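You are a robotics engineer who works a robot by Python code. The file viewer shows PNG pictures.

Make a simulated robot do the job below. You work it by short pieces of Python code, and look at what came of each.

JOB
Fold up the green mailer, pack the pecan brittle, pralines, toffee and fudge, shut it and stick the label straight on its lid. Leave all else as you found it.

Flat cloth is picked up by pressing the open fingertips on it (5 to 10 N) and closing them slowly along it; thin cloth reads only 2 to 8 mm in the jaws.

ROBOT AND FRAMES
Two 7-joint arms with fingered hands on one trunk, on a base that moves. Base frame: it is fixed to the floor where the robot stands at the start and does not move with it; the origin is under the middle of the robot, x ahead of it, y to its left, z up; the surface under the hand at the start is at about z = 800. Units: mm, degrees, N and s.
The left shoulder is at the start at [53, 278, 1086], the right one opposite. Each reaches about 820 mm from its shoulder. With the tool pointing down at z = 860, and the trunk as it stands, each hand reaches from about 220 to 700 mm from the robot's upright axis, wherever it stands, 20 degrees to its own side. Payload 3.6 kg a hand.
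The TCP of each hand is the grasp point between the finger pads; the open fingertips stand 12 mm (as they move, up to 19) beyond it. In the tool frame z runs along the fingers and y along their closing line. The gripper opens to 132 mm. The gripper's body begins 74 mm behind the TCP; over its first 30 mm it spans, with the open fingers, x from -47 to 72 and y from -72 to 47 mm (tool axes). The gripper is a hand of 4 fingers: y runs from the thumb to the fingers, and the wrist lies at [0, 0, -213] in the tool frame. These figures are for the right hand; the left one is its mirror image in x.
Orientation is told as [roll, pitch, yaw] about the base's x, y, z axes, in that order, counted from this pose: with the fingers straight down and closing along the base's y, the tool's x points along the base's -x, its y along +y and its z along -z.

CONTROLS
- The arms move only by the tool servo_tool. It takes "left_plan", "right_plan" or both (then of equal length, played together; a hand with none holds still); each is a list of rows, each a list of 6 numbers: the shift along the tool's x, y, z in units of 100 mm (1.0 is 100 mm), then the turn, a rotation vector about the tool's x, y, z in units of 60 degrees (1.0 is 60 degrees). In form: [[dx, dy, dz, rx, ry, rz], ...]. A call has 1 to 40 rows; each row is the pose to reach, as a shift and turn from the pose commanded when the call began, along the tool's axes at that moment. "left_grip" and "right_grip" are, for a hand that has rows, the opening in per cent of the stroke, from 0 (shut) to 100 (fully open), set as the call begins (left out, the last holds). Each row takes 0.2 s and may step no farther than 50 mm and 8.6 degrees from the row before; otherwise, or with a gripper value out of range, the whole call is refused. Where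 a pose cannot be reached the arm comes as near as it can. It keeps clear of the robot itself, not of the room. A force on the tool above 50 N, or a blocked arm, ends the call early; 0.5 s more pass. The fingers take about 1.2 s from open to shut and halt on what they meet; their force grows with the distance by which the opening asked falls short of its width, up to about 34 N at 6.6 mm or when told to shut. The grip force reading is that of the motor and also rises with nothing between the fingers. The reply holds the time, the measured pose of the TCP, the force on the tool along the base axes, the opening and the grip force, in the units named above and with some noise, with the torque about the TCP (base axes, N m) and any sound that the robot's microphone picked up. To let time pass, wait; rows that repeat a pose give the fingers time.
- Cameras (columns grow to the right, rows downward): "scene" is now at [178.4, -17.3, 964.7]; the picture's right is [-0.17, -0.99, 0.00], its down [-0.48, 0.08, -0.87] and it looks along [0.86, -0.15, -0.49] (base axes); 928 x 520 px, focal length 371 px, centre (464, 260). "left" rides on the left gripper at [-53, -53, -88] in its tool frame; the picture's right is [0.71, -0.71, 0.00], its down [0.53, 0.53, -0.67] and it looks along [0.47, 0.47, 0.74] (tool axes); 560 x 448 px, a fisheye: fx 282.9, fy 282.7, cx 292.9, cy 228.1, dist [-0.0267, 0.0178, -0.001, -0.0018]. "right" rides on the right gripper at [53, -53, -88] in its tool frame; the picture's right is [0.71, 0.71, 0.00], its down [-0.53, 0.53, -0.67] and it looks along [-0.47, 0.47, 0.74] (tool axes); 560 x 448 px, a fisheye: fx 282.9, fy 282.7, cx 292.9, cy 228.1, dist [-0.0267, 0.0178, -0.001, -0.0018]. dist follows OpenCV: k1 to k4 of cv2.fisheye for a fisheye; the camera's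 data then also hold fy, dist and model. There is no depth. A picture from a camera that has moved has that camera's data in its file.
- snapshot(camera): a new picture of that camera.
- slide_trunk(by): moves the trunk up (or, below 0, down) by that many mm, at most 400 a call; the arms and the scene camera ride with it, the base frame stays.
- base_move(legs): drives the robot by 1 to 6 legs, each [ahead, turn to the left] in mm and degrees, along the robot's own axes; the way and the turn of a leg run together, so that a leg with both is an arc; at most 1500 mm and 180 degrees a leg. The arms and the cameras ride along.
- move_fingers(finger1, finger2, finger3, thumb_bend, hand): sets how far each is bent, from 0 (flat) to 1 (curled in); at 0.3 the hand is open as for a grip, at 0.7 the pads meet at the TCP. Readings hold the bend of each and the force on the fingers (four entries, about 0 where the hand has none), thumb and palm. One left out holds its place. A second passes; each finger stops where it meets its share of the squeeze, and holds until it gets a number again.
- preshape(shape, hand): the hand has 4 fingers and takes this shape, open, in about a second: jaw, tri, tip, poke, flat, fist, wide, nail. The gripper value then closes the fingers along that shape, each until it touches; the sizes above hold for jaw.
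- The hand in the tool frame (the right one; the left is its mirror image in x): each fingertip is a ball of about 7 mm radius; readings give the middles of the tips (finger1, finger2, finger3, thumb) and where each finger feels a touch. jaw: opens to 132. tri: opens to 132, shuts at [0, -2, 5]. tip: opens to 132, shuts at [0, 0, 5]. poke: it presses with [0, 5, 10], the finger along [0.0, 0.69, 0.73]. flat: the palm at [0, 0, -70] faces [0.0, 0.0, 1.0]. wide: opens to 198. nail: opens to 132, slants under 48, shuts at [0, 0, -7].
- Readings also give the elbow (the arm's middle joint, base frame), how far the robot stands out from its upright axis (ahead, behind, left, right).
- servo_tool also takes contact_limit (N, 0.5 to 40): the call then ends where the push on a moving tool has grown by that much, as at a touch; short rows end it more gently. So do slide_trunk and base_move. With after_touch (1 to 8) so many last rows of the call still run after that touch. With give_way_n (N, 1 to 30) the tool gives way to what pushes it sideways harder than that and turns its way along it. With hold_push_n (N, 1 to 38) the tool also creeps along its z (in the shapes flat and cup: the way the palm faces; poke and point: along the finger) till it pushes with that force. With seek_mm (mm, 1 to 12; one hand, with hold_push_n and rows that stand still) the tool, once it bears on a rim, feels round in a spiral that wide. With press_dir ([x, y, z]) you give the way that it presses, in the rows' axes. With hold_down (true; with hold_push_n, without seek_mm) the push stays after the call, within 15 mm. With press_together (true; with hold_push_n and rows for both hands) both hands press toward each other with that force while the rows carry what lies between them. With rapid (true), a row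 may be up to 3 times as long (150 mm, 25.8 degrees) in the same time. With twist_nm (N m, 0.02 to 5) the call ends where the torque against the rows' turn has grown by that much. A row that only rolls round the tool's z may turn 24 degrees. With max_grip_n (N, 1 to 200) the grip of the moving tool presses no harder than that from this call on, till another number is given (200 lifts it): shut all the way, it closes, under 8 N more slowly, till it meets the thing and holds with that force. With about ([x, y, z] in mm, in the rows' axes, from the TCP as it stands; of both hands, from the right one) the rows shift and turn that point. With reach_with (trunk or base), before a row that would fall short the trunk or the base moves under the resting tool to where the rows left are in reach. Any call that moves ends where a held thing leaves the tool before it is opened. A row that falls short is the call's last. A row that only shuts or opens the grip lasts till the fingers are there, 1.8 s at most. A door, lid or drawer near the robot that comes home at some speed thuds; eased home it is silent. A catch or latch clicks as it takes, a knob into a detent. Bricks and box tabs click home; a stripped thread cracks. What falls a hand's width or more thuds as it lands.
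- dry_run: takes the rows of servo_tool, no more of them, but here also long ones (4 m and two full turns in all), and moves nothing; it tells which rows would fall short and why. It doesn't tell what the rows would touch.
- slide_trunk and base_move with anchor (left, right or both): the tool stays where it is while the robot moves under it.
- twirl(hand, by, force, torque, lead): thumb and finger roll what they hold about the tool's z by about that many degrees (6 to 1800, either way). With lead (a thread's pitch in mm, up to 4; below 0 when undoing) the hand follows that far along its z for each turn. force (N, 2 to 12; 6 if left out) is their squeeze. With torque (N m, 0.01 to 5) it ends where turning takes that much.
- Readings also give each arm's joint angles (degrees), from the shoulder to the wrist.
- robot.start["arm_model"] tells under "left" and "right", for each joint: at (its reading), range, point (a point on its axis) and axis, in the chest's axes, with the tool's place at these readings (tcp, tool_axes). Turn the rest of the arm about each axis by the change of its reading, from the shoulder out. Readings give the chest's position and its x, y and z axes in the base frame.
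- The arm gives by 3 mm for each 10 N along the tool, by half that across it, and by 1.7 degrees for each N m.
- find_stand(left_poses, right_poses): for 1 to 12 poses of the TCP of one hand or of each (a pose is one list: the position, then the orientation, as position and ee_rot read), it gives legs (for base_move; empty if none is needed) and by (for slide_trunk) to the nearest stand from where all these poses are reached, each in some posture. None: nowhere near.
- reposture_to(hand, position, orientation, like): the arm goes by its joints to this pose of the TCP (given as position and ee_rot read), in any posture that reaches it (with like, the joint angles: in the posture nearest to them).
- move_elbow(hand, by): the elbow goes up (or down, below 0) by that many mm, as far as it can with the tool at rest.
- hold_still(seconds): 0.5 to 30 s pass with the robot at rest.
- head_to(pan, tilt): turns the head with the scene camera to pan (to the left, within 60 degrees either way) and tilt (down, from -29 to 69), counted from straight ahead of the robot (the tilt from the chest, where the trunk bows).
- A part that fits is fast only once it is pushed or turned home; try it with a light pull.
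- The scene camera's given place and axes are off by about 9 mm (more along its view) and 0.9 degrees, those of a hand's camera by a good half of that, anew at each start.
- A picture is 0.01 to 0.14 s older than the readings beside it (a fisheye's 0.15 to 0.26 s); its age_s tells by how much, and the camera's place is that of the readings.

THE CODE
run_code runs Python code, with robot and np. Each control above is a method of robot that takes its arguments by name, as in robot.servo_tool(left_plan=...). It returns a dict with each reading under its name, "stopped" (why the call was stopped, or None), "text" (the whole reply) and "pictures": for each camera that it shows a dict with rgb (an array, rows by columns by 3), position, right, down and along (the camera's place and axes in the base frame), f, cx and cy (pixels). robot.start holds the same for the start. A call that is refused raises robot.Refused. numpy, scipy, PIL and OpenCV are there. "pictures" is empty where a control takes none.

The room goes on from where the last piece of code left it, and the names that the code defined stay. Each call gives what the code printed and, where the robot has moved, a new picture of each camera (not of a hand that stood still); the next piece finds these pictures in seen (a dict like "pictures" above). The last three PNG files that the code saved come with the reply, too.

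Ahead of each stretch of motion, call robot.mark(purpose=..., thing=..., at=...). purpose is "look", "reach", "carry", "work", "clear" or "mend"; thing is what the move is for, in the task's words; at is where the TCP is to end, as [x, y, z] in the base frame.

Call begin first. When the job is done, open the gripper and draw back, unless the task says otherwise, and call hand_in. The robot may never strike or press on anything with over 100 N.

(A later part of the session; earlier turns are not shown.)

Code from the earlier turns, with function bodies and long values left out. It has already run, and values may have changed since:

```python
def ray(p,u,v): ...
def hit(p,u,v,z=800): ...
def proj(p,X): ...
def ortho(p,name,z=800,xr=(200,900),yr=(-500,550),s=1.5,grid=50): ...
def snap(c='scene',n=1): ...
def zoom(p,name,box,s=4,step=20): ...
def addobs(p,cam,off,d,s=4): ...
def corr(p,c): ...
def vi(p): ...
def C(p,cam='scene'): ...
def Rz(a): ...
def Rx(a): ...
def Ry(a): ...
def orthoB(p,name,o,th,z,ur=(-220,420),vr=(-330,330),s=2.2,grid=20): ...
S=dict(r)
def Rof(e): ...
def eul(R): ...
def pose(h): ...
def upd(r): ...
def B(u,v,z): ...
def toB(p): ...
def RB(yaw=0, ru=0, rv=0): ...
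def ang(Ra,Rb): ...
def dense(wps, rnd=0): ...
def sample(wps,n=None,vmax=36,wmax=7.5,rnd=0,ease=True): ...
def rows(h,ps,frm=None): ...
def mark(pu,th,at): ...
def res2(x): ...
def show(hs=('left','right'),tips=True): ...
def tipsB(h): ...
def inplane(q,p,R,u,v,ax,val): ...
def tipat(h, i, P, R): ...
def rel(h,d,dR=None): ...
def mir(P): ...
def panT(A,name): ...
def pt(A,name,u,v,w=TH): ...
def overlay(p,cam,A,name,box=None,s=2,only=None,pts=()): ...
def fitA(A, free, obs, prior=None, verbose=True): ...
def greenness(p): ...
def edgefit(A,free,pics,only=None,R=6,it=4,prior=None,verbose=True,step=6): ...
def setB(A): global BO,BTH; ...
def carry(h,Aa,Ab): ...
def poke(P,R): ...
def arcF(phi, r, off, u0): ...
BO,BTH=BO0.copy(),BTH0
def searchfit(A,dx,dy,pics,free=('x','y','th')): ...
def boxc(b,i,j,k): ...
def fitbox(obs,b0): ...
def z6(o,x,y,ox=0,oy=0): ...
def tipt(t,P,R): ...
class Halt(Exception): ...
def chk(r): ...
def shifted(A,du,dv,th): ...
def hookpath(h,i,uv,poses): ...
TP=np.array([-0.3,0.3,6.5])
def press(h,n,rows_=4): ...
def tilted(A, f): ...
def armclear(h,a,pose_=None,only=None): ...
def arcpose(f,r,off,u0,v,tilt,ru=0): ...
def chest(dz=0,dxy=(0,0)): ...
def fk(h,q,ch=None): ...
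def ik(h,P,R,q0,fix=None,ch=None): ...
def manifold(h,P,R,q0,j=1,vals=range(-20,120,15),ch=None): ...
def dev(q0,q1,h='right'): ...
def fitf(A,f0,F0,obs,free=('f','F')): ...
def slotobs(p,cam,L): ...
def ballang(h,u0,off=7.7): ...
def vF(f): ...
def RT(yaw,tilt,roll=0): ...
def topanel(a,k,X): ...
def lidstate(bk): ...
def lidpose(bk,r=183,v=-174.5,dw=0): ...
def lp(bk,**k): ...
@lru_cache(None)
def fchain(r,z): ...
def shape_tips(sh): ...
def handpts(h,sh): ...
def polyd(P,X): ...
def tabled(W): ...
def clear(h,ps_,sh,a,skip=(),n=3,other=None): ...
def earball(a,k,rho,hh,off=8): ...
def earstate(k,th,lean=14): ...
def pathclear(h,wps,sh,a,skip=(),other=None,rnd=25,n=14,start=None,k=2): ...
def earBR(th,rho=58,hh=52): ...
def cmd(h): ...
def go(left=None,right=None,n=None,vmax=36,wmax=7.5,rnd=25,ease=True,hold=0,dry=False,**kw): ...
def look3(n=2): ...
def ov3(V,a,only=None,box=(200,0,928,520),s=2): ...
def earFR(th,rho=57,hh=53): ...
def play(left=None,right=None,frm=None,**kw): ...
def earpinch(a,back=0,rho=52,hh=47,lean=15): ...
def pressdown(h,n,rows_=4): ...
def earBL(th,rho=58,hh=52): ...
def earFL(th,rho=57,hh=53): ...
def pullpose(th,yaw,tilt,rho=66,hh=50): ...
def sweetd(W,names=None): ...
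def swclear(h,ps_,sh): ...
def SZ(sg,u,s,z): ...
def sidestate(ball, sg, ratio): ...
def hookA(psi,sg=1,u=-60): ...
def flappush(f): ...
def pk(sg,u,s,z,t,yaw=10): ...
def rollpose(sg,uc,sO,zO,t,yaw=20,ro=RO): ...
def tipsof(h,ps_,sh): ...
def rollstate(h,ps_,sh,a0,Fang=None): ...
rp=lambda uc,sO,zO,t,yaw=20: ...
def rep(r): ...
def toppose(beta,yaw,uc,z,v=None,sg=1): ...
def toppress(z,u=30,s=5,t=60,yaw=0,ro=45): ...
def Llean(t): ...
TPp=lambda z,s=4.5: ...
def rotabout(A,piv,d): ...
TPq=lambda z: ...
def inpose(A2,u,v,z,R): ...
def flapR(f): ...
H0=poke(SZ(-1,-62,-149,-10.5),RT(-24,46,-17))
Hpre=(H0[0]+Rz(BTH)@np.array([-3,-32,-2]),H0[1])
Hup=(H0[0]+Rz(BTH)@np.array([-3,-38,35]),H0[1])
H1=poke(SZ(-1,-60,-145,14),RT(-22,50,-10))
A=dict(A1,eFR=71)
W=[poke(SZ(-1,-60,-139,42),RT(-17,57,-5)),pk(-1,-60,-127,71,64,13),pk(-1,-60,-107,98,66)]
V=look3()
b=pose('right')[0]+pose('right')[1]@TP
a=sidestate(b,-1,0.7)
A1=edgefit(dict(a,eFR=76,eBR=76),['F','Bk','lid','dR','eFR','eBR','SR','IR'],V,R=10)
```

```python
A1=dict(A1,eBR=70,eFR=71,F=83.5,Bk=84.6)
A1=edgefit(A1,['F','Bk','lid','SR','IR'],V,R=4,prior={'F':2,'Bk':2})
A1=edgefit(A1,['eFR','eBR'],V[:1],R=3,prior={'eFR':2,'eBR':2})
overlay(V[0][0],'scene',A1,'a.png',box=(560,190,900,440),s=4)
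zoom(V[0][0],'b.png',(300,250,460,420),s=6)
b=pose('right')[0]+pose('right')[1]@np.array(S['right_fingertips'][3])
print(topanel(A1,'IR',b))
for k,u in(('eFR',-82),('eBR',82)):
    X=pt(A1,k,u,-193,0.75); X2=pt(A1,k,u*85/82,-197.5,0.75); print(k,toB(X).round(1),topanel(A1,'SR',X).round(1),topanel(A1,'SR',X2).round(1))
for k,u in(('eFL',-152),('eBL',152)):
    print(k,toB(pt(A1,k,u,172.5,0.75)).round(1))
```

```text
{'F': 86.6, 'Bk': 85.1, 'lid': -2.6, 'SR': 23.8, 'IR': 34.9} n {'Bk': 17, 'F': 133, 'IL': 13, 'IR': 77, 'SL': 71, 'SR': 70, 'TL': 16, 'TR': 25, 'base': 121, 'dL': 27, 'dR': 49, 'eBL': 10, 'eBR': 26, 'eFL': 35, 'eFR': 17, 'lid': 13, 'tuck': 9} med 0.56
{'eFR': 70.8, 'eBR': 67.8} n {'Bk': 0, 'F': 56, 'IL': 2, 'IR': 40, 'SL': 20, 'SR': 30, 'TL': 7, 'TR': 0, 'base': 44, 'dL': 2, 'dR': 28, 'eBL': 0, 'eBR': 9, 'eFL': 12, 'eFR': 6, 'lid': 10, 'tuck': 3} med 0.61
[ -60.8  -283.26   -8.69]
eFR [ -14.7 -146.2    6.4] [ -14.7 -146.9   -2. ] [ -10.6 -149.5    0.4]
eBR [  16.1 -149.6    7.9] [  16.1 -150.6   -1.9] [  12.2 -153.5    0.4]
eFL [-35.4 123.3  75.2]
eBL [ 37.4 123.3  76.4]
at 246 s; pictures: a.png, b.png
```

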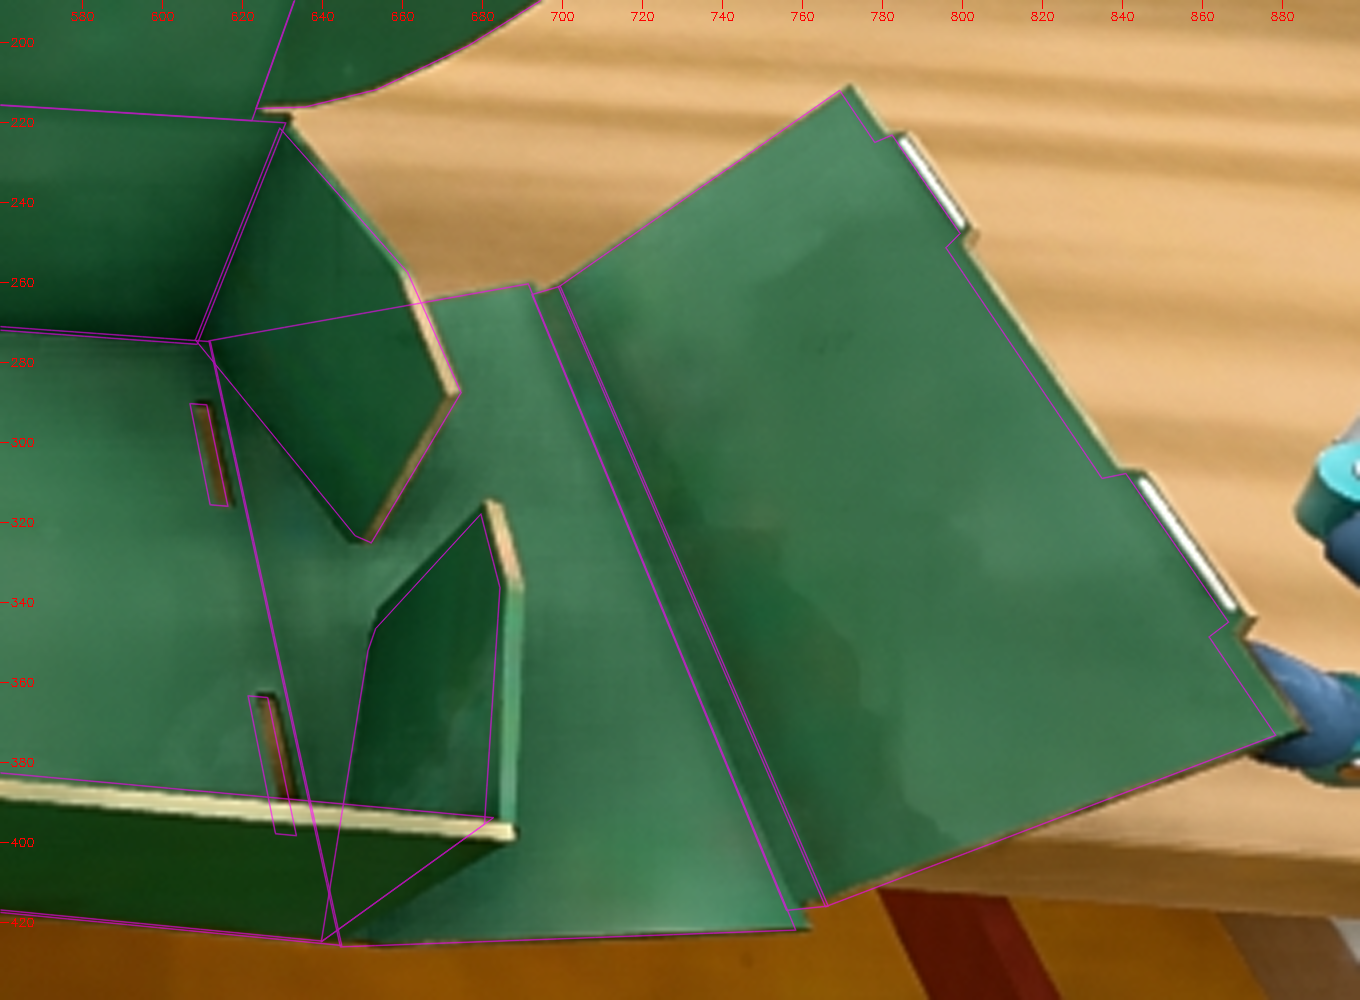

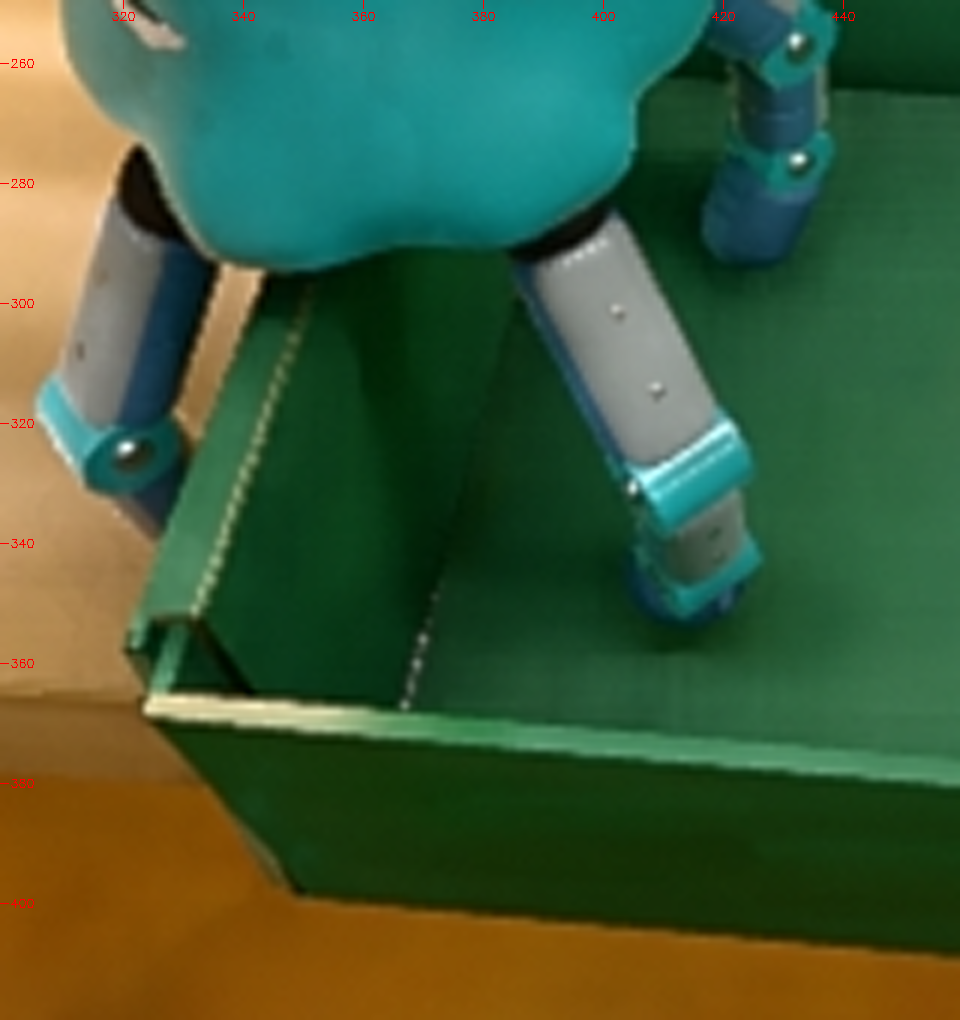

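```python
A=dict(A1,F=85.3,Bk=84.5); 
def st(sr,ph): return dict(A,SR=sr,TR=ph/2,IR=ph/2)
def ballon(a,d,u=-60):
    X=pt(a,'IR',u,-(211.5+d),-7.5) if d>=0 else pt(a,'SR',u,-(205+d),-7.5)
    b=toB(X); return b[0],126.8+b[1],b[2]
for sr,ph,d,t in((24,47,72,66),(24,45,50,76),(25,44,30,82),(30,42,22,84),(40,40,18,82),(55,35,10,80),(72,30,-4,78),(90,28,-14,75)):
    a=st(sr,ph); u,s,z=ballon(a,d); P_=pk(-1,u,s,z,t)
    q,e=ik('right',P_[0],P_[1],np.array(S['right_joint angles']))
    print(sr,ph,d,np.round([s,z]),clear('right',P_,'poke',a,skip=[('tip3','IR'),('tip3','SR'),('tip3','TR'),('f3l2','IR'),('f3l2','TR'),('f3l2','SR')],n=3),q.round(0),round(e))
```

```text
24 47 72 [-107.  103.] [(24.2, 'IR', 'f3l1'), (74.1, 'TR', 'f3l1'), (80.6, 'SR', 'f3l1')] [ 21.  82. -76. 113.   4.  28.  35.] 0
24 45 50 [-102.   81.] [(12.1, 'IR', 'f1l2'), (51.8, 'TR', 'f3l1'), (58.2, 'SR', 'f3l1')] [ 15.  73. -72. 101.   7.  41.  28.] 0
25 44 30 [-94.  64.] [(5.9, 'IR', 'f1l2'), (34.7, 'TR', 'f3l1'), (39.3, 'table', 'palm')] [ 14.  66. -73.  92.   9.  49.  25.] 0
30 42 22 [-86.  63.] [(9.8, 'IR', 'f1l2'), (28.7, 'TR', 'f3l1'), (33.8, 'SR', 'f3l1')] [ 13.  64. -72.  91.   9.  50.  25.] 0
40 40 18 [-74.  73.] [(14.3, 'IR', 'f1l2'), (25.5, 'TR', 'f3l1'), (29.9, 'SR', 'f3l1')] [ 14.  66. -72.  96.   9.  45.  25.] 0
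55 35 10 [-55.  81.] [(20.2, 'IR', 'f1l2'), (22.5, 'TR', 'f3l1'), (25.0, 'SR', 'f3l1')] [ 15.  67. -72. 101.   8.  38.  26.] 0
72 30 -4 [-31.  69.] [(16.1, 'eFR', 'tip3'), (22.1, 'IR', 'f1l2'), (24.5, 'SR', 'f3l1')] [ 22.  65. -81. 102.  18.  34.  18.] 0
90 28 -14 [-8. 65.] [(-5.1, 'eFR', 'tip3'), (19.8, 'F', 'tip3'), (23.3, 'SR', 'f3l1')] [ 27.  63. -85. 105.  24.  27.  12.] 0
at 246 s; pictures: none, as the robot has not moved
```

```python
W=[pk(-1,-60,-102,81,76),pk(-1,-59,-93,64,82),pk(-1,-58,-83,64,84),pk(-1,-57,-73,71,82)]
mark('work','green mailer right side wall',W[-1][0])
r=go(right=W,contact_limit=4,vmax=10,rnd=8); show()
V=look3()
A1=edgefit(dict(A,SR=38,TR=20,IR=20,eFR=80,eBR=80),['F','Bk','lid','SR','IR'],V,R=14,prior={'F':2,'Bk':2}); ov3(V,A1)
```

```text
t 249.4 stopped None
left B [  6.1 110.3  14.5] eulB [  0.8   1.  135. ] F_B [ 1.2  5.6 23.4] T [-0.66  0.34 -0.21] open 76.3 gf 0.0 ff [0.1, 17.1, 6.6, 0.0, 0.0, 0.0]
   tipsB [[-26.0, 142.3, 8.6], [-25.9, 77.7, 9.7], [38.6, 77.7, 10.3], [38.4, 142.8, 9.0]] j [45.4, 22.7, -68.1, 89.6, -129.7, 83.9, 109.7]
right B [ -59.4 -209.1   71.1] eulB [ 82.2  -0.1 -10.1] F_B [-1.  -4.4  0.4] T [-0.04  0.   -0.01] open 0.0 gf 0.0 ff [0.0, 0.1, 0.0, 0.0, 3.4, 0.1]
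   tipsB [[-83.0, -231.5, 75.1], [-63.6, -233.0, 94.1], [-45.2, -239.4, 75.2], [-57.9, -202.6, 69.7]] j [13.5, 65.6, -70.8, 95.5, 7.8, 45.4, 25.8]
   | left_touch: [-, [-3.4, 47.8, 13.1], [46.7, -2.2, 13.4], -] | right_touch: [-, -, -, [4.4, -1.1, 13.7]]
{'F': 86.5, 'Bk': 85.3, 'lid': -3.3, 'SR': 39.1, 'IR': 34.7} n {'Bk': 12, 'F': 156, 'IL': 12, 'IR': 10, 'SL': 67, 'SR': 40, 'TL': 7, 'TR': 7, 'base': 106, 'dL': 16, 'dR': 36, 'eBL': 10, 'eBR': 5, 'eFL': 40, 'eFR': 10, 'lid': 17, 'tuck': 6} med 0.98
at 249 s; pictures: scene, right, a.png, b.png
```

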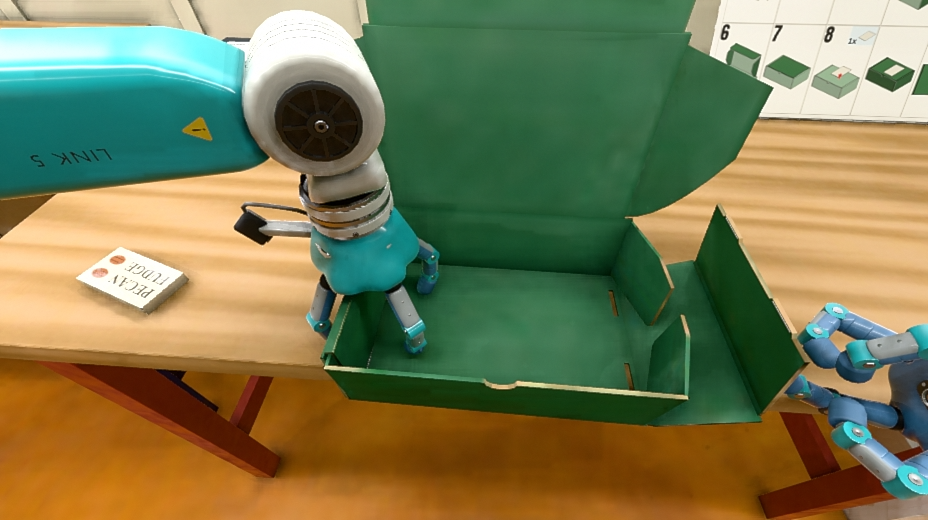

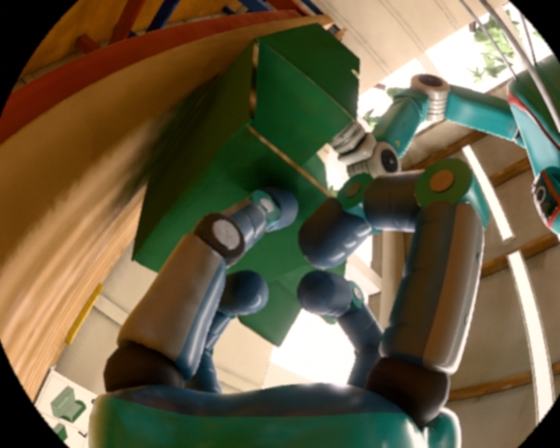

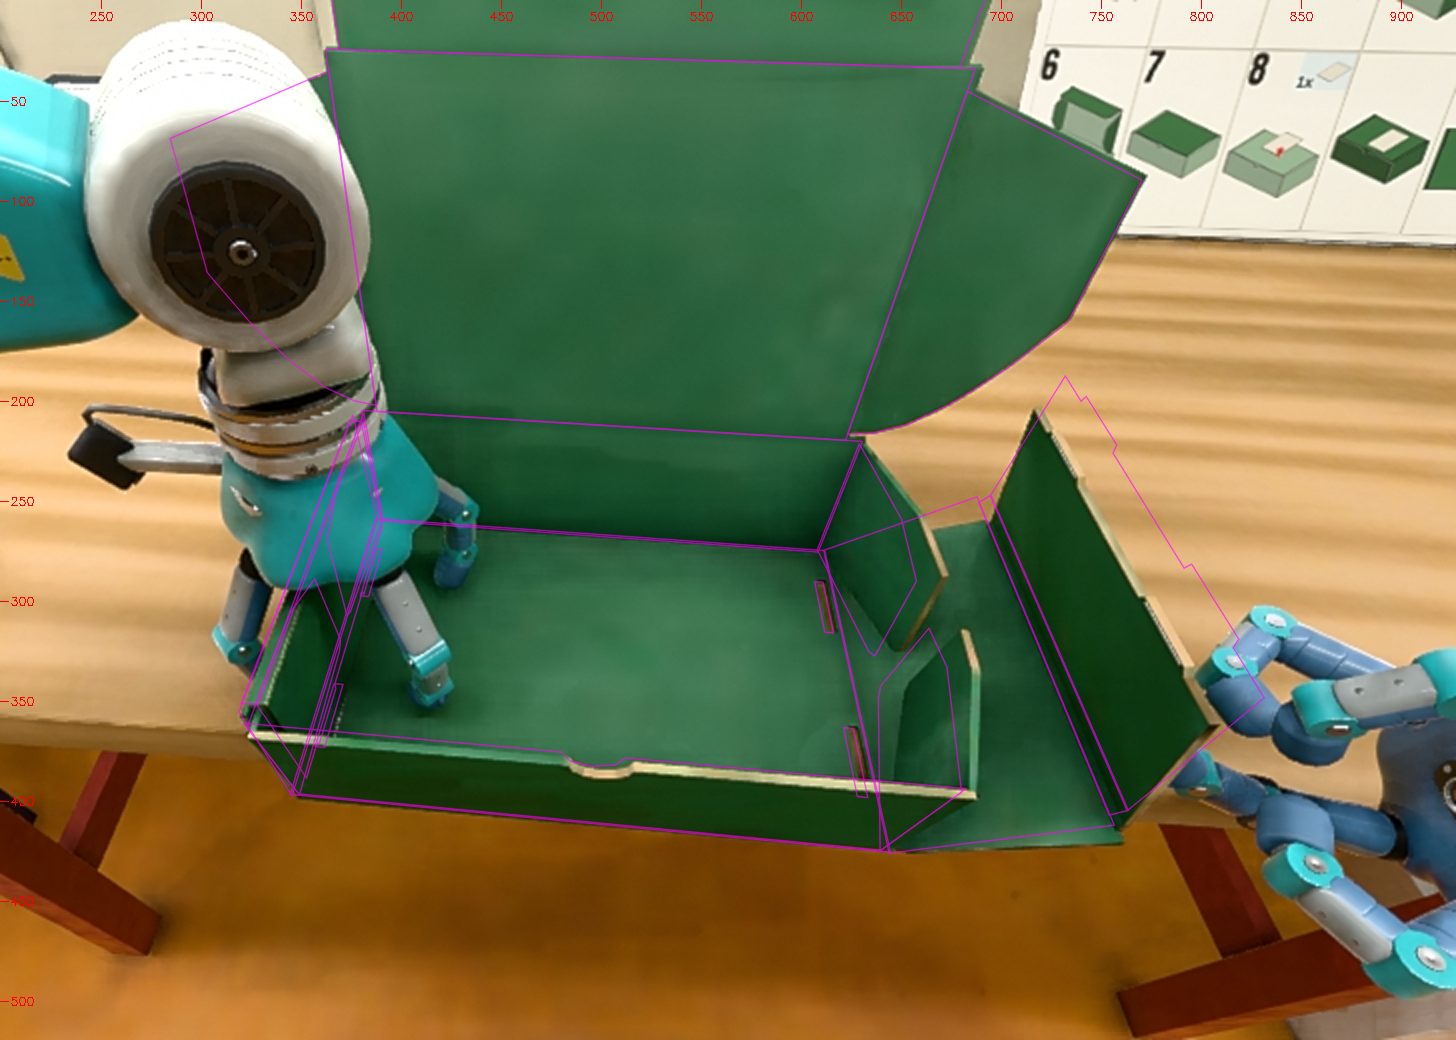

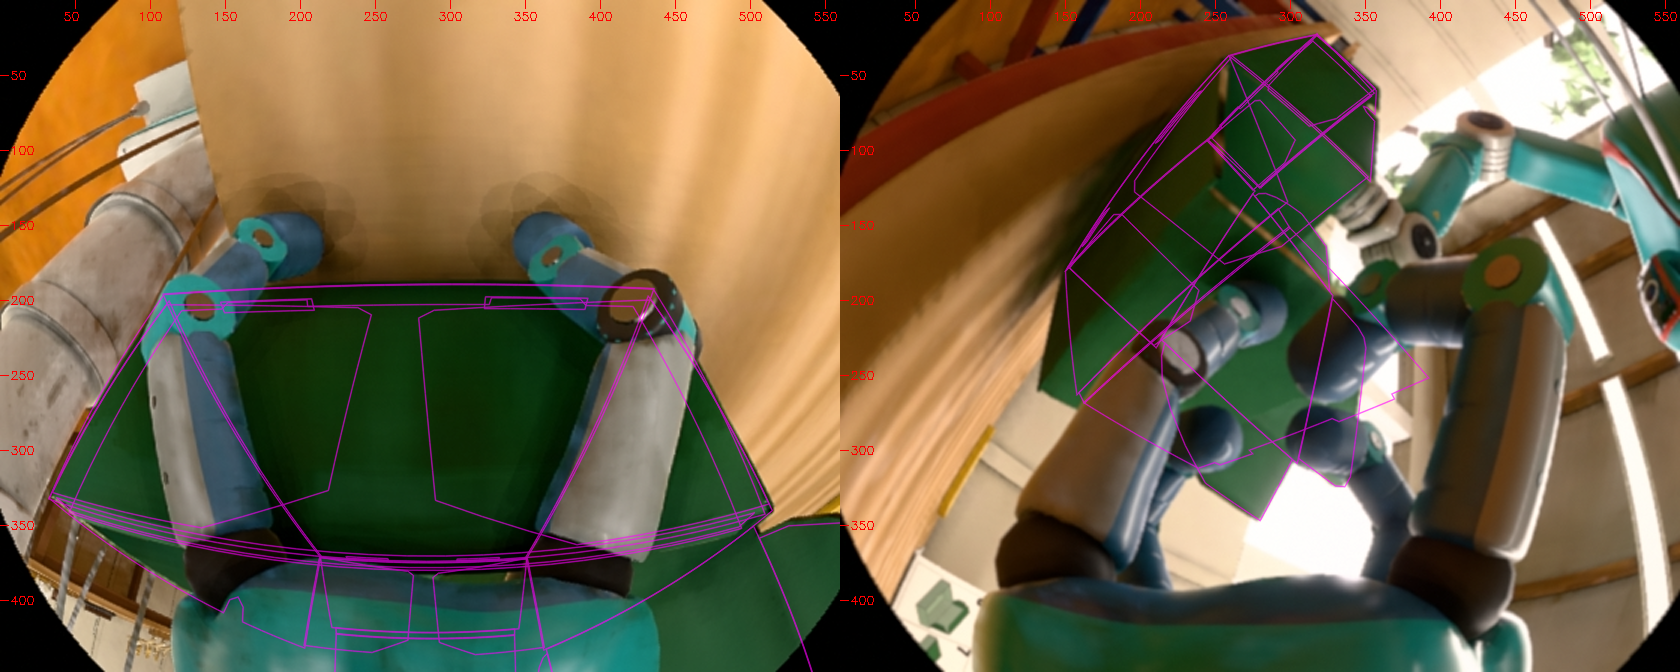

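```python
A1=edgefit(dict(A,SR=24,TR=38,IR=40,eFR=70,eBR=68),['SR','IR'],V,R=8)
A1.update(F=85,Bk=84.5); print(toB(pt(A1,'IR',0,-287)), toB(pt(A1,'SR',0,-205)))
Arel=dict(A1,SR=16,TR=23,IR=23,F=86,Bk=85)
def Lear(al,r,sout,uc=0):
    R=RB(135,ru=-al); a=r/np.sqrt(2)
    tp=np.array([0,0,5.]); vdir=R@np.array([0,r,0])+R@np.array([r,0,0])  # finger2+finger3 (left hand)
    mid_out=R@tp+vdir/2; mid_in=R@tp-vdir/2
    P=SZ(-1,uc,sout,0)-mid_out; P[2]=800+8.5-mid_in[2]
    return (P,R)
for al,r,so in((20,60,-27),(16,60,-27),(20,55,-28),(14,65,-26)):
    Te=Lear(al,r,so); g=(r-7)/0.66
    print(al,r,so,toB(Te[0]).round(1),tipsof if 0 else [toB(Te[0]+Te[1]@np.array(t)).round(0).tolist() for t in([-r,0,5],[0,r,5],[r,0,5],[0,-r,5])])
    print('  ',clear('left',Te,g,Arel,skip=[('tip','base'),('f','base'),('tip','table'),('f','table')],n=5))
    for r2 in(35,30,25):
        sh=[(r,5),(r2,5),(r2,5),(r,5)]
        out=[]
        for e in range(70,130,1):
            a=dict(Arel,eFR=e,eBR=e,SR=10)
            c=[x for x in clear('left',Te,sh,a,n=20) if x[1]=='eFR'][0]
            if c[0]>0: break
        for sr in range(20,90):
            a=dict(Arel,eFR=e,eBR=e,SR=sr,TR=20,IR=20)
            c2=[x for x in clear('left',Te,sh,a,n=20) if x[1] in('SR','TR','IR')][0]
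            if c2[0]<0: break
        print('    r2',r2,'ear',e,c,'SRmax',sr,c2,toB(Te[0]+Te[1]@np.array([0,r2,5])).round(0))
```

```text
{'SR': 25.0, 'IR': 42.0} n {'Bk': 12, 'F': 154, 'IL': 8, 'IR': 40, 'SL': 69, 'SR': 34, 'TL': 11, 'TR': 3, 'base': 105, 'dL': 19, 'dR': 36, 'eBL': 10, 'eBR': 9, 'eFL': 38, 'eFR': 7, 'lid': 19, 'tuck': 5} med 0.96
[  -0.   -180.32  112.36] [  -0.   -197.34   34.52]
20 60 -27 [   0.  -112.2   27.7] [[-42.0, -74.0, 8.0], [-42.0, -154.0, 38.0], [42.0, -154.0, 38.0], [42.0, -74.0, 8.0]]
   [(-6.0, 'eBR', 'f2l1'), (-4.0, 'eFR', 'f1l1'), (19.9, 'SR', 'tip2'), (27.2, 'F', 'f0l2'), (27.5, 'Bk', 'f3l2')]
    r2 35 ear 90 (0.4, 'eFR', 'f1l0') SRmax 58 (-0.5, 'SR', 'tip1') [ -25. -137.   31.]
    r2 30 ear 92 (0.3, 'eFR', 'f1l0') SRmax 62 (-0.4, 'SR', 'tip2') [ -21. -134.   30.]
    r2 25 ear 94 (0.4, 'eFR', 'f1l0') SRmax 67 (-0.4, 'SR', 'tip1') [ -18. -131.   29.]
16 60 -27 [   0.  -111.6   25. ] [[-42.0, -72.0, 8.0], [-42.0, -154.0, 32.0], [42.0, -154.0, 32.0], [42.0, -72.0, 8.0]]
   [(-5.8, 'eBR', 'f2l1'), (-3.7, 'eFR', 'f1l1'), (14.5, 'SR', 'tip1'), (27.2, 'F', 'f0l2'), (27.6, 'Bk', 'f3l2')]
    r2 35 ear 89 (0.5, 'eFR', 'f1l0') SRmax 53 (-0.2, 'SR', 'tip2') [ -25. -137.   27.]
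    r2 30 ear 91 (0.6, 'eFR', 'f1l0') SRmax 58 (-0.2, 'SR', 'tip2') [ -21. -133.   26.]
    r2 25 ear 92 (0.1, 'eFR', 'f1l0') SRmax 64 (-0.2, 'SR', 'tip2') [ -18. -130.   25.]
20 55 -28 [   0.  -116.5   26.5] [[-39.0, -82.0, 8.0], [-39.0, -155.0, 35.0], [39.0, -155.0, 35.0], [39.0, -82.0, 8.0]]
   [(-4.2, 'eBR', 'f2l1'), (-2.1, 'eFR', 'f1l1'), (17.3, 'SR', 'tip2'), (29.0, 'F', 'f0l1'), (29.4, 'Bk', 'f3l1')]
    r2 35 ear 86 (0.6, 'eFR', 'f1l0') SRmax 50 (-0.3, 'SR', 'tip1') [ -25. -142.   30.]
    r2 30 ear 88 (0.7, 'eFR', 'f1l0') SRmax 53 (-0.1, 'SR', 'tip1') [ -21. -138.   29.]
    r2 25 ear 90 (0.8, 'eFR', 'f1l0') SRmax 58 (-0.5, 'SR', 'tip1') [ -18. -135.   28.]
14 65 -26 [   0.  -107.    24.5] [[-46.0, -64.0, 8.0], [-46.0, -153.0, 31.0], [46.0, -153.0, 31.0], [46.0, -64.0, 8.0]]
   [(-8.1, 'eBR', 'f2l1'), (-6.1, 'eFR', 'f1l1'), (13.7, 'SR', 'tip2'), (25.4, 'F', 'f0l2'), (25.8, 'Bk', 'f3l2')]
    r2 35 ear 93 (0.3, 'eFR', 'f1l0') SRmax 60 (-0.3, 'SR', 'tip2') [ -25. -132.   26.]
    r2 30 ear 95 (0.5, 'eFR', 'f1l0') SRmax 66 (-0.1, 'SR', 'f1l2') [ -21. -129.   25.]
    r2 25 ear 96 (0.2, 'eFR', 'f1l0') SRmax 71 (-0.6, 'SR', 'f1l2') [ -18. -125.   24.]
at 249 s; pictures: none, as the robot has not moved
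```

```python
def evalL(al,r,so,r2s=(22,16)):
    Te=Lear(al,r,so); g=(r-7)/0.66
    sk=[('tip','base'),('f','base'),('tip','table'),('f','table')]
    c0=min(clear('left',(Te[0]+np.array([0,0,dz]),Te[1]),g,Arel,skip=sk,n=1)[0] for dz in(0,8,16,24,32,40,50))
    o=[]
    for r2 in r2s:
        sh=[(r,5),(r2,5),(r2,5),(r,5)]
        for e in range(70,130,2):
            a=dict(Arel,eFR=e,eBR=e,SR=10)
            c=[x for x in clear('left',Te,sh,a,n=20) if x[1]=='eFR'][0]
            if c[0]>0: break
        for sr in range(30,90,2):
            a=dict(Arel,eFR=e,eBR=e,SR=sr,TR=20,IR=20)
            c2=[x for x in clear('left',Te,sh,a,n=20) if x[1] in('SR','TR','IR')][0]
            if c2[0]<0: break
        o.append((r2,e,c[2],sr,c2[2]))
    print(al,r,so,c0,o,'pin s',(126.8+toB(Te[0]+Te[1]@np.array([0,-r,5]))[1]).round(0))
for al in(20,28):
    for r in(46,54):
        for so in(-30,-35): evalL(al,r,so)
```

```text
20 46 -30 (-3.3, 'eBR', 'f2l0') [(22, 84, 'f1l0', 44, 'tip1'), (16, 86, 'f1l0', 48, 'tip2')] pin s 31.0
20 46 -35 (0.5, 'eBR', 'f2l0') [(22, 78, 'tip1', 38, 'tip1'), (16, 82, 'tip1', 40, 'tip2')] pin s 26.0
20 54 -30 (-2.5, 'eBR', 'f2l1') [(22, 88, 'f1l0', 56, 'tip1'), (16, 90, 'f1l0', 62, 'tip1')] pin s 42.0
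20 54 -35 (-0.2, 'eBR', 'f2l0') [(22, 84, 'f1l0', 48, 'tip1'), (16, 86, 'tip1', 52, 'tip1')] pin s 37.0
28 46 -30 (-3.2, 'eBR', 'f2l1') [(22, 88, 'f1l0', 52, 'tip1'), (16, 90, 'f1l0', 54, 'tip2')] pin s 27.0
28 46 -35 (1.2, 'eBR', 'f2l1') [(22, 82, 'f1l0', 44, 'tip1'), (16, 84, 'f1l0', 48, 'tip2')] pin s 22.0
28 54 -30 (-3.5, 'eBR', 'f2l1') [(22, 90, 'f1l0', 60, 'tip1'), (16, 70, 'f1l1', 64, 'tip2')] pin s 37.0
28 54 -35 (0.1, 'eBR', 'f2l1') [(22, 84, 'f1l0', 54, 'tip1'), (16, 88, 'f1l0', 58, 'tip2')] pin s 32.0
at 249 s; pictures: none, as the robot has not moved
```

```python
evalL(26,56,-35,(25,18)); evalL(26,56,-37,(25,18)); evalL(30,58,-37,(25,18))
Te=Lear(27,57,-36,uc=0); gE=round((57-7)/0.66)
pl=pose('left')
Lup=(B(3,108,108),RB(135,ru=-4)); Lpre=(Te[0]+Rz(BTH)@np.array([0,-4,72]),Te[1])
Rrel=pk(-1,-59,-109,52,80)
print(clear('right',Rrel,'poke',Arel,n=3))
pathclear('left',[Lup,Lpre],66,Arel,n=12,other=('right',Rrel,'poke'),rnd=20)
pathclear('left',[Te],gE,Arel,n=6,other=('right',Rrel,'poke'),start=Lpre,k=4)
print(go(left=[Lup,Lpre,Te],dry=True))
q=np.array(S['left_joint angles'])
for P_ in(Lup,Lpre,Te):
    q,e=ik('left',P_[0],P_[1],q); print(q.round(0),round(e),toB(fk('left',q)[2][3]).round(0),toB(P_[0]+P_[1]@np.array([0,0,-213.])).round(0))
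```

```text
26 56 -35 (0.1, 'eBR', 'f2l1') [(25, 84, 'f1l0', 54, 'tip1'), (18, 88, 'f1l0', 58, 'tip2')] pin s 36.0
26 56 -37 (1.9, 'eBR', 'f2l1') [(25, 82, 'f1l0', 50, 'tip1'), (18, 86, 'f1l0', 54, 'tip2')] pin s 34.0
30 58 -37 (2.0, 'eBR', 'f2l1') [(25, 82, 'f1l1', 56, 'tip1'), (18, 86, 'f1l1', 58, 'tip1')] pin s 34.0
[(5.3, 'IR', 'f1l2'), (30.6, 'TR', 'tip3'), (31.3, 'table', 'palm')]
  0 [  5. 110.  41.] [(10.4, 'SL', 'tip0'), (13.9, 'eBL', 'tip3')]
  1 [  4. 109.  68.] [(9.7, 'SL', 'tip0'), (13.2, 'eBL', 'tip3')]
  2 [  3. 107.  95.] [(10.2, 'SL', 'tip0'), (10.2, 'TL', 'tip0')]
  3 [  3.  86. 108.] [(11.6, 'IL', 'tip0'), (11.6, 'TL', 'tip0')]
  4 [  2.  59. 107.] [(23.5, 'IL', 'tip0'), (23.5, 'TL', 'tip0')]
  5 [  2.  33. 106.] [(38.2, 'lid', 'f3l1'), (43.6, 'Bk', 'f3l2')]
  6 [  2.   6. 106.] [(38.2, 'lid', 'f3l1'), (43.0, 'Bk', 'f3l2')]
  7 [  1. -21. 105.] [(38.2, 'lid', 'f3l1'), (42.4, 'Bk', 'f3l2')]
  8 [  1. -48. 105.] [(38.2, 'lid', 'f3l1'), (41.7, 'Bk', 'f3l2')]
  9 [  1. -75. 104.] [(38.2, 'lid', 'f3l1'), (39.8, 'eFR', 'tip1')]
  10 [   0. -102.  104.] [(30.6, 'eBR', 'tip2'), (30.9, 'eFR', 'tip1')]
  11 [   0. -129.  103.] [(32.4, 'eFR', 'tip0'), (34.1, 'eBR', 'tip3')]
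  0 [   0. -128.   91.] [(30.0, 'eBR', 'tip2'), (31.5, 'eFR', 'tip1'), (32.4, 'F', 'f0l2'), (33.8, 'Bk', 'f3l2')]
  1 [  -0. -127.   79.] [(21.2, 'eBR', 'tip2'), (23.0, 'eFR', 'tip1'), (31.4, 'F', 'f0l1'), (32.7, 'Bk', 'f3l1')]
  2 [   0. -127.   67.] [(14.9, 'eBR', 'tip2'), (17.1, 'eFR', 'tip1'), (30.6, 'F', 'f0l1'), (31.7, 'Bk', 'f3l1')]
  3 [   0. -126.   55.] [(12.0, 'eBR', 'f2l2'), (14.3, 'eFR', 'f1l2'), (23.7, 'base', 'tip0'), (25.4, 'table', 'tip0')]
  4 [   0. -125.   43.] [(7.1, 'eBR', 'f2l1'), (9.3, 'eFR', 'f1l1'), (11.7, 'base', 'tip0'), (13.4, 'table', 'tip0')]
  5 [   0. -125.   31.] [(-0.3, 'base', 'tip0'), (0.8, 'eBR', 'f2l1'), (1.4, 'table', 'tip0'), (3.0, 'eFR', 'f1l1')]
every row is in reach
left fingertips at the last pose, as now bent (base frame): [[200.0, -153.0, 807.0], [186.0, -210.0, 835.0], [250.0, -224.0, 835.0], [262.0, -168.0, 807.0]]
[  50.   27.  -61.  102. -122.   93.  114.] 0 [-122.  383.  303.] [  3. 123. 320.]
[  66.    4.  -79.   77. -110.   56.  122.] 0 [-78. 243. 341.] [  0. -32. 293.]
[  60.    0.  -82.   66. -111.   50.  115.] 0 [-99. 230. 307.] [  0. -28. 221.]
at 249 s; pictures: scene
```

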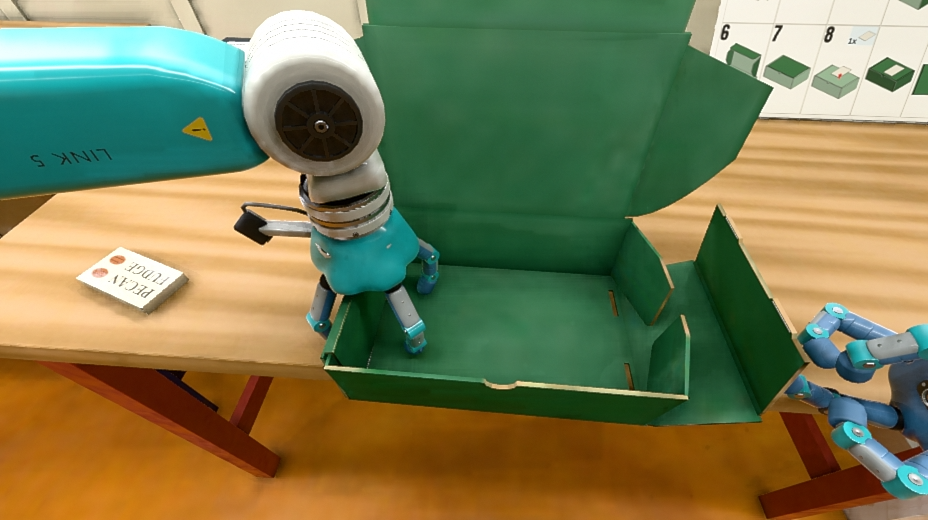

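```python
mark('mend','green mailer right side wall',Rrel[0])
r=chk(go(right=[Rrel],vmax=16))
mark('reach','green mailer right ears',Lpre[0])
r=chk(go(left=[Lup,Lpre],rnd=20,left_grip=gE)); show()
V=look3()
A1=edgefit(Arel,['x','y','th','F','Bk','lid','SR','IR'],V,R=10,prior={'F':2,'Bk':2})
A1=edgefit(A1,['eFR','eBR'],V,R=3,prior={'eFR':2,'eBR':2}); ov3(V,A1)
```

```text
t 253.7 stopped None
left B [   1.  -132.8   97.4] eulB [ 18.5  18.1 138. ] F_B [ 0.3 -0.5 -0.5] T [-0.01 -0.02  0.03] open 100.4 gf 0.1 ff [0.0, 0.0, 0.1, 0.0, 0.1, 0.0]
   tipsB [[-38.1, -99.7, 76.2], [-39.8, -171.0, 110.6], [41.3, -171.1, 110.4], [41.5, -98.5, 75.7]] j [51.6, -2.5, -61.7, 75.8, -127.3, 72.3, 114.4]
right B [ -60.3 -242.1   52.6] eulB [ 79.8  -0.1 -10. ] F_B [0.8 0.3 0.3] T [ 0.01 -0.01  0.01] open 0.0 gf 0.1 ff [0.1, 0.1, 0.1, 0.0, 0.4, 0.0]
   tipsB [[-83.8, -264.3, 57.7], [-64.3, -264.9, 76.6], [-46.0, -272.1, 57.8], [-59.3, -237.5, 51.7]] j [13.0, 67.0, -71.6, 90.6, 6.7, 49.5, 26.3]
{'x': 253.2, 'y': -65.0, 'th': -13.5, 'F': 86.8, 'Bk': 85.1, 'lid': -2.9, 'SR': 12.7, 'IR': 18.6} n {'Bk': 4, 'F': 148, 'IL': 16, 'IR': 62, 'SL': 67, 'SR': 31, 'TL': 25, 'TR': 18, 'base': 85, 'dL': 27, 'dR': 19, 'eBL': 5, 'eBR': 5, 'eFL': 25, 'eFR': 5, 'lid': 4, 'tuck': 8} med 0.66
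{'eFR': 63.2, 'eBR': 65.6} n {'Bk': 4, 'F': 148, 'IL': 15, 'IR': 65, 'SL': 66, 'SR': 31, 'TL': 25, 'TR': 19, 'base': 85, 'dL': 27, 'dR': 20, 'eBL': 5, 'eBR': 4, 'eFL': 25, 'eFR': 11, 'lid': 4, 'tuck': 8} med 0.68
at 254 s; pictures: scene, right, left, a.png, b.png
```

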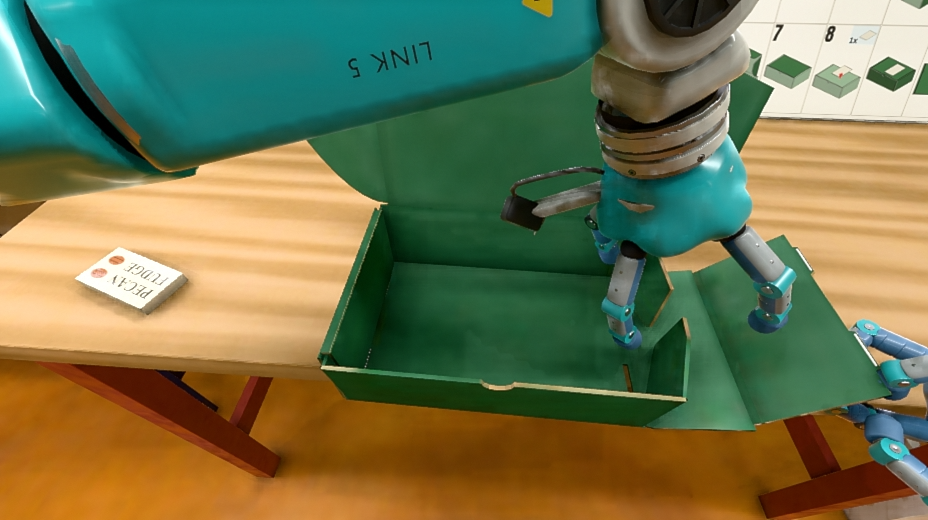

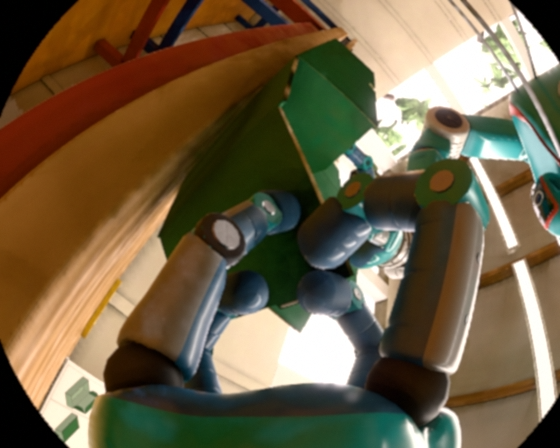

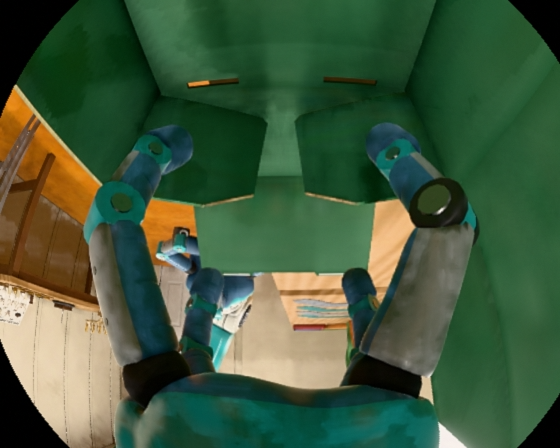

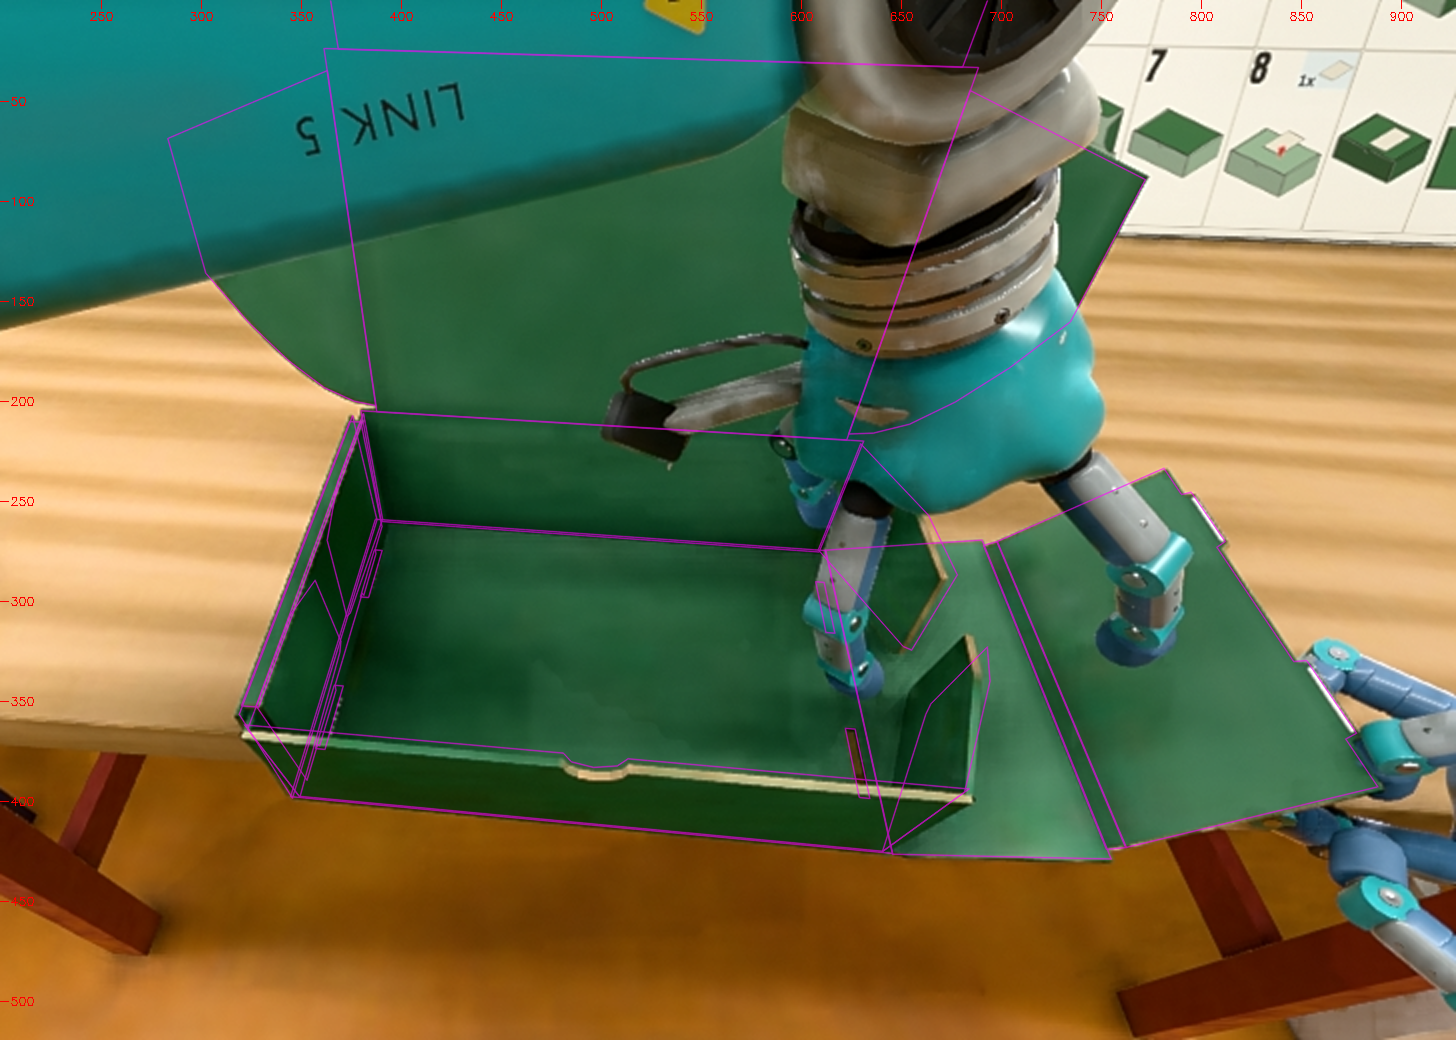

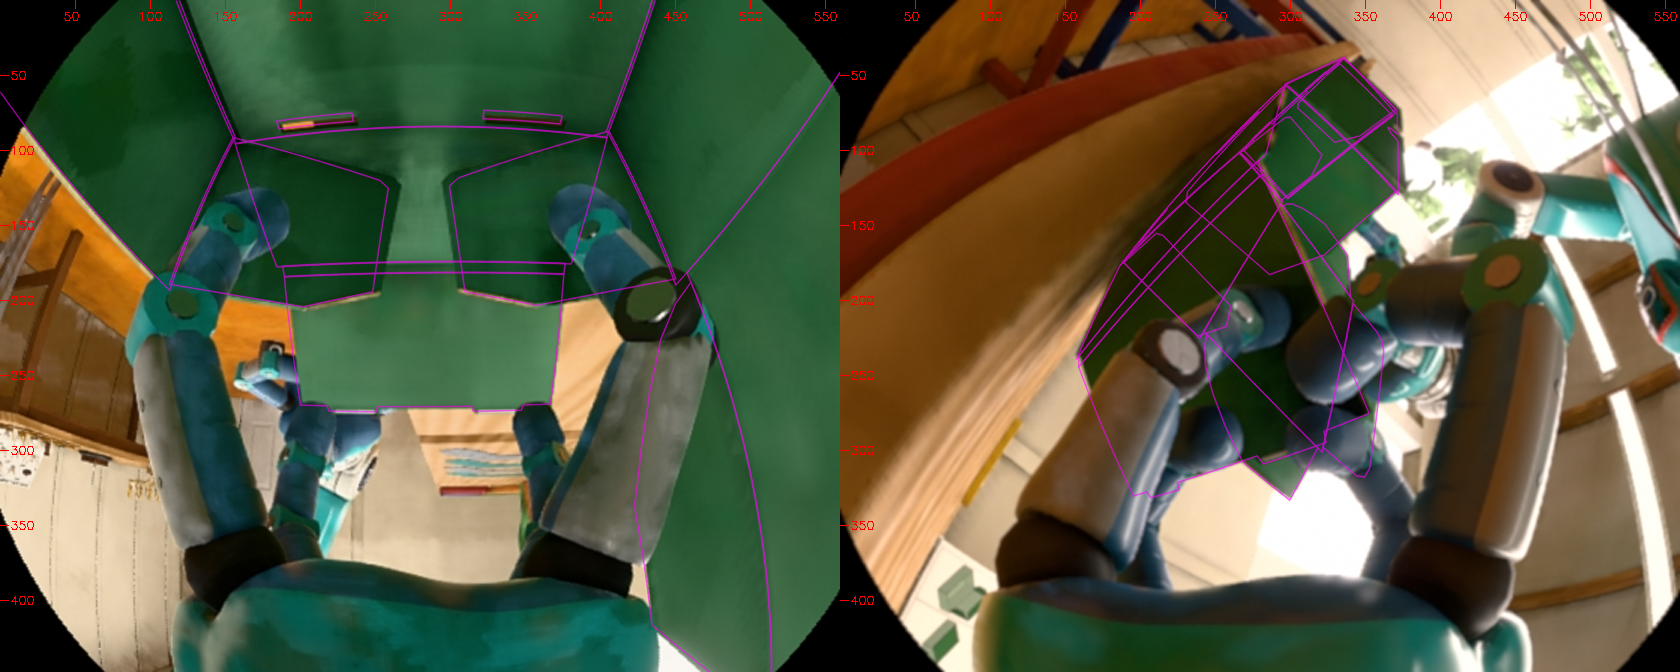

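```python
A=dict(A1,eFR=71,eBR=68,F=85.3); setB(A)
Te=Lear(27,57,-35,uc=0)
Ta=(Te[0]+Rz(BTH)@np.array([0,-3,24]),Te[1]); Tb=(Te[0]+np.array([0,0,3.]),Te[1])
mark('reach','green mailer right ears',Te[0])
r=chk(go(left=[Ta,Tb],vmax=18,rnd=5))
r=pressdown('left',14); show(('left',))
mark('work','green mailer right ears',Te[0])
r=upd(robot.move_fingers(finger2=0.64,finger3=0.64,hand='left')); show(('left',)); print(S['left_bend'])
V=look3(); ov3(V,dict(A,eFR=85,eBR=85))
```

```text
t 256.2 stopped None
left B [  -0.4 -124.6   34. ] eulB [ 19.3  18.3 138.2] F_B [-0.5  1.  15.4] T [ 0.52  0.05 -0.04] open 99.7 gf 0.0 ff [7.8, 0.0, 0.1, 0.1, 6.9, 0.0]
   tipsB [[-39.6, -91.7, 12.7], [-41.1, -162.6, 47.9], [39.9, -162.9, 47.2], [40.0, -90.7, 11.6]] j [47.1, -3.5, -64.5, 67.1, -127.7, 64.0, 107.7]
   | left_mean force: [0.24, 0.83, 11.94] | left_touch: [[-59.0, -3.3, 11.8], -, -, [-3.8, -60.7, 11.4]] | right_mean force: [0.25, -0.34, -0.62] | right_touch: [-, -, -, [1.0, 4.6, 8.8]]
t 257.5 stopped None
left B [  -0.2 -124.5   34.2] eulB [ 19.2  18.1 138.3] F_B [-1.4  1.  12.7] T [ 0.5   0.06 -0.01] open 64.4 gf 7.3 ff [7.2, 0.3, 0.3, 0.1, 6.1, 0.0]
   tipsB [[-39.5, -91.7, 13.0], [-29.1, -153.2, 40.5], [28.3, -153.2, 40.3], [38.8, -91.3, 11.7]] j [47.2, -3.5, -64.5, 67.0, -127.8, 64.1, 107.8]
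   | left_mean force: [-0.07, 1.36, 14.21] | left_touch: [[-59.6, -4.5, 12.2], -, -, [-3.5, -61.4, 11.5]] | right_mean force: [-0.01, -0.34, -0.3] | right_touch: [-, -, -, [0.6, 4.8, 9.6]]
[0.4, 0.49, 0.5, 0.42]
at 257 s; pictures: scene, left, a.png, b.png
```

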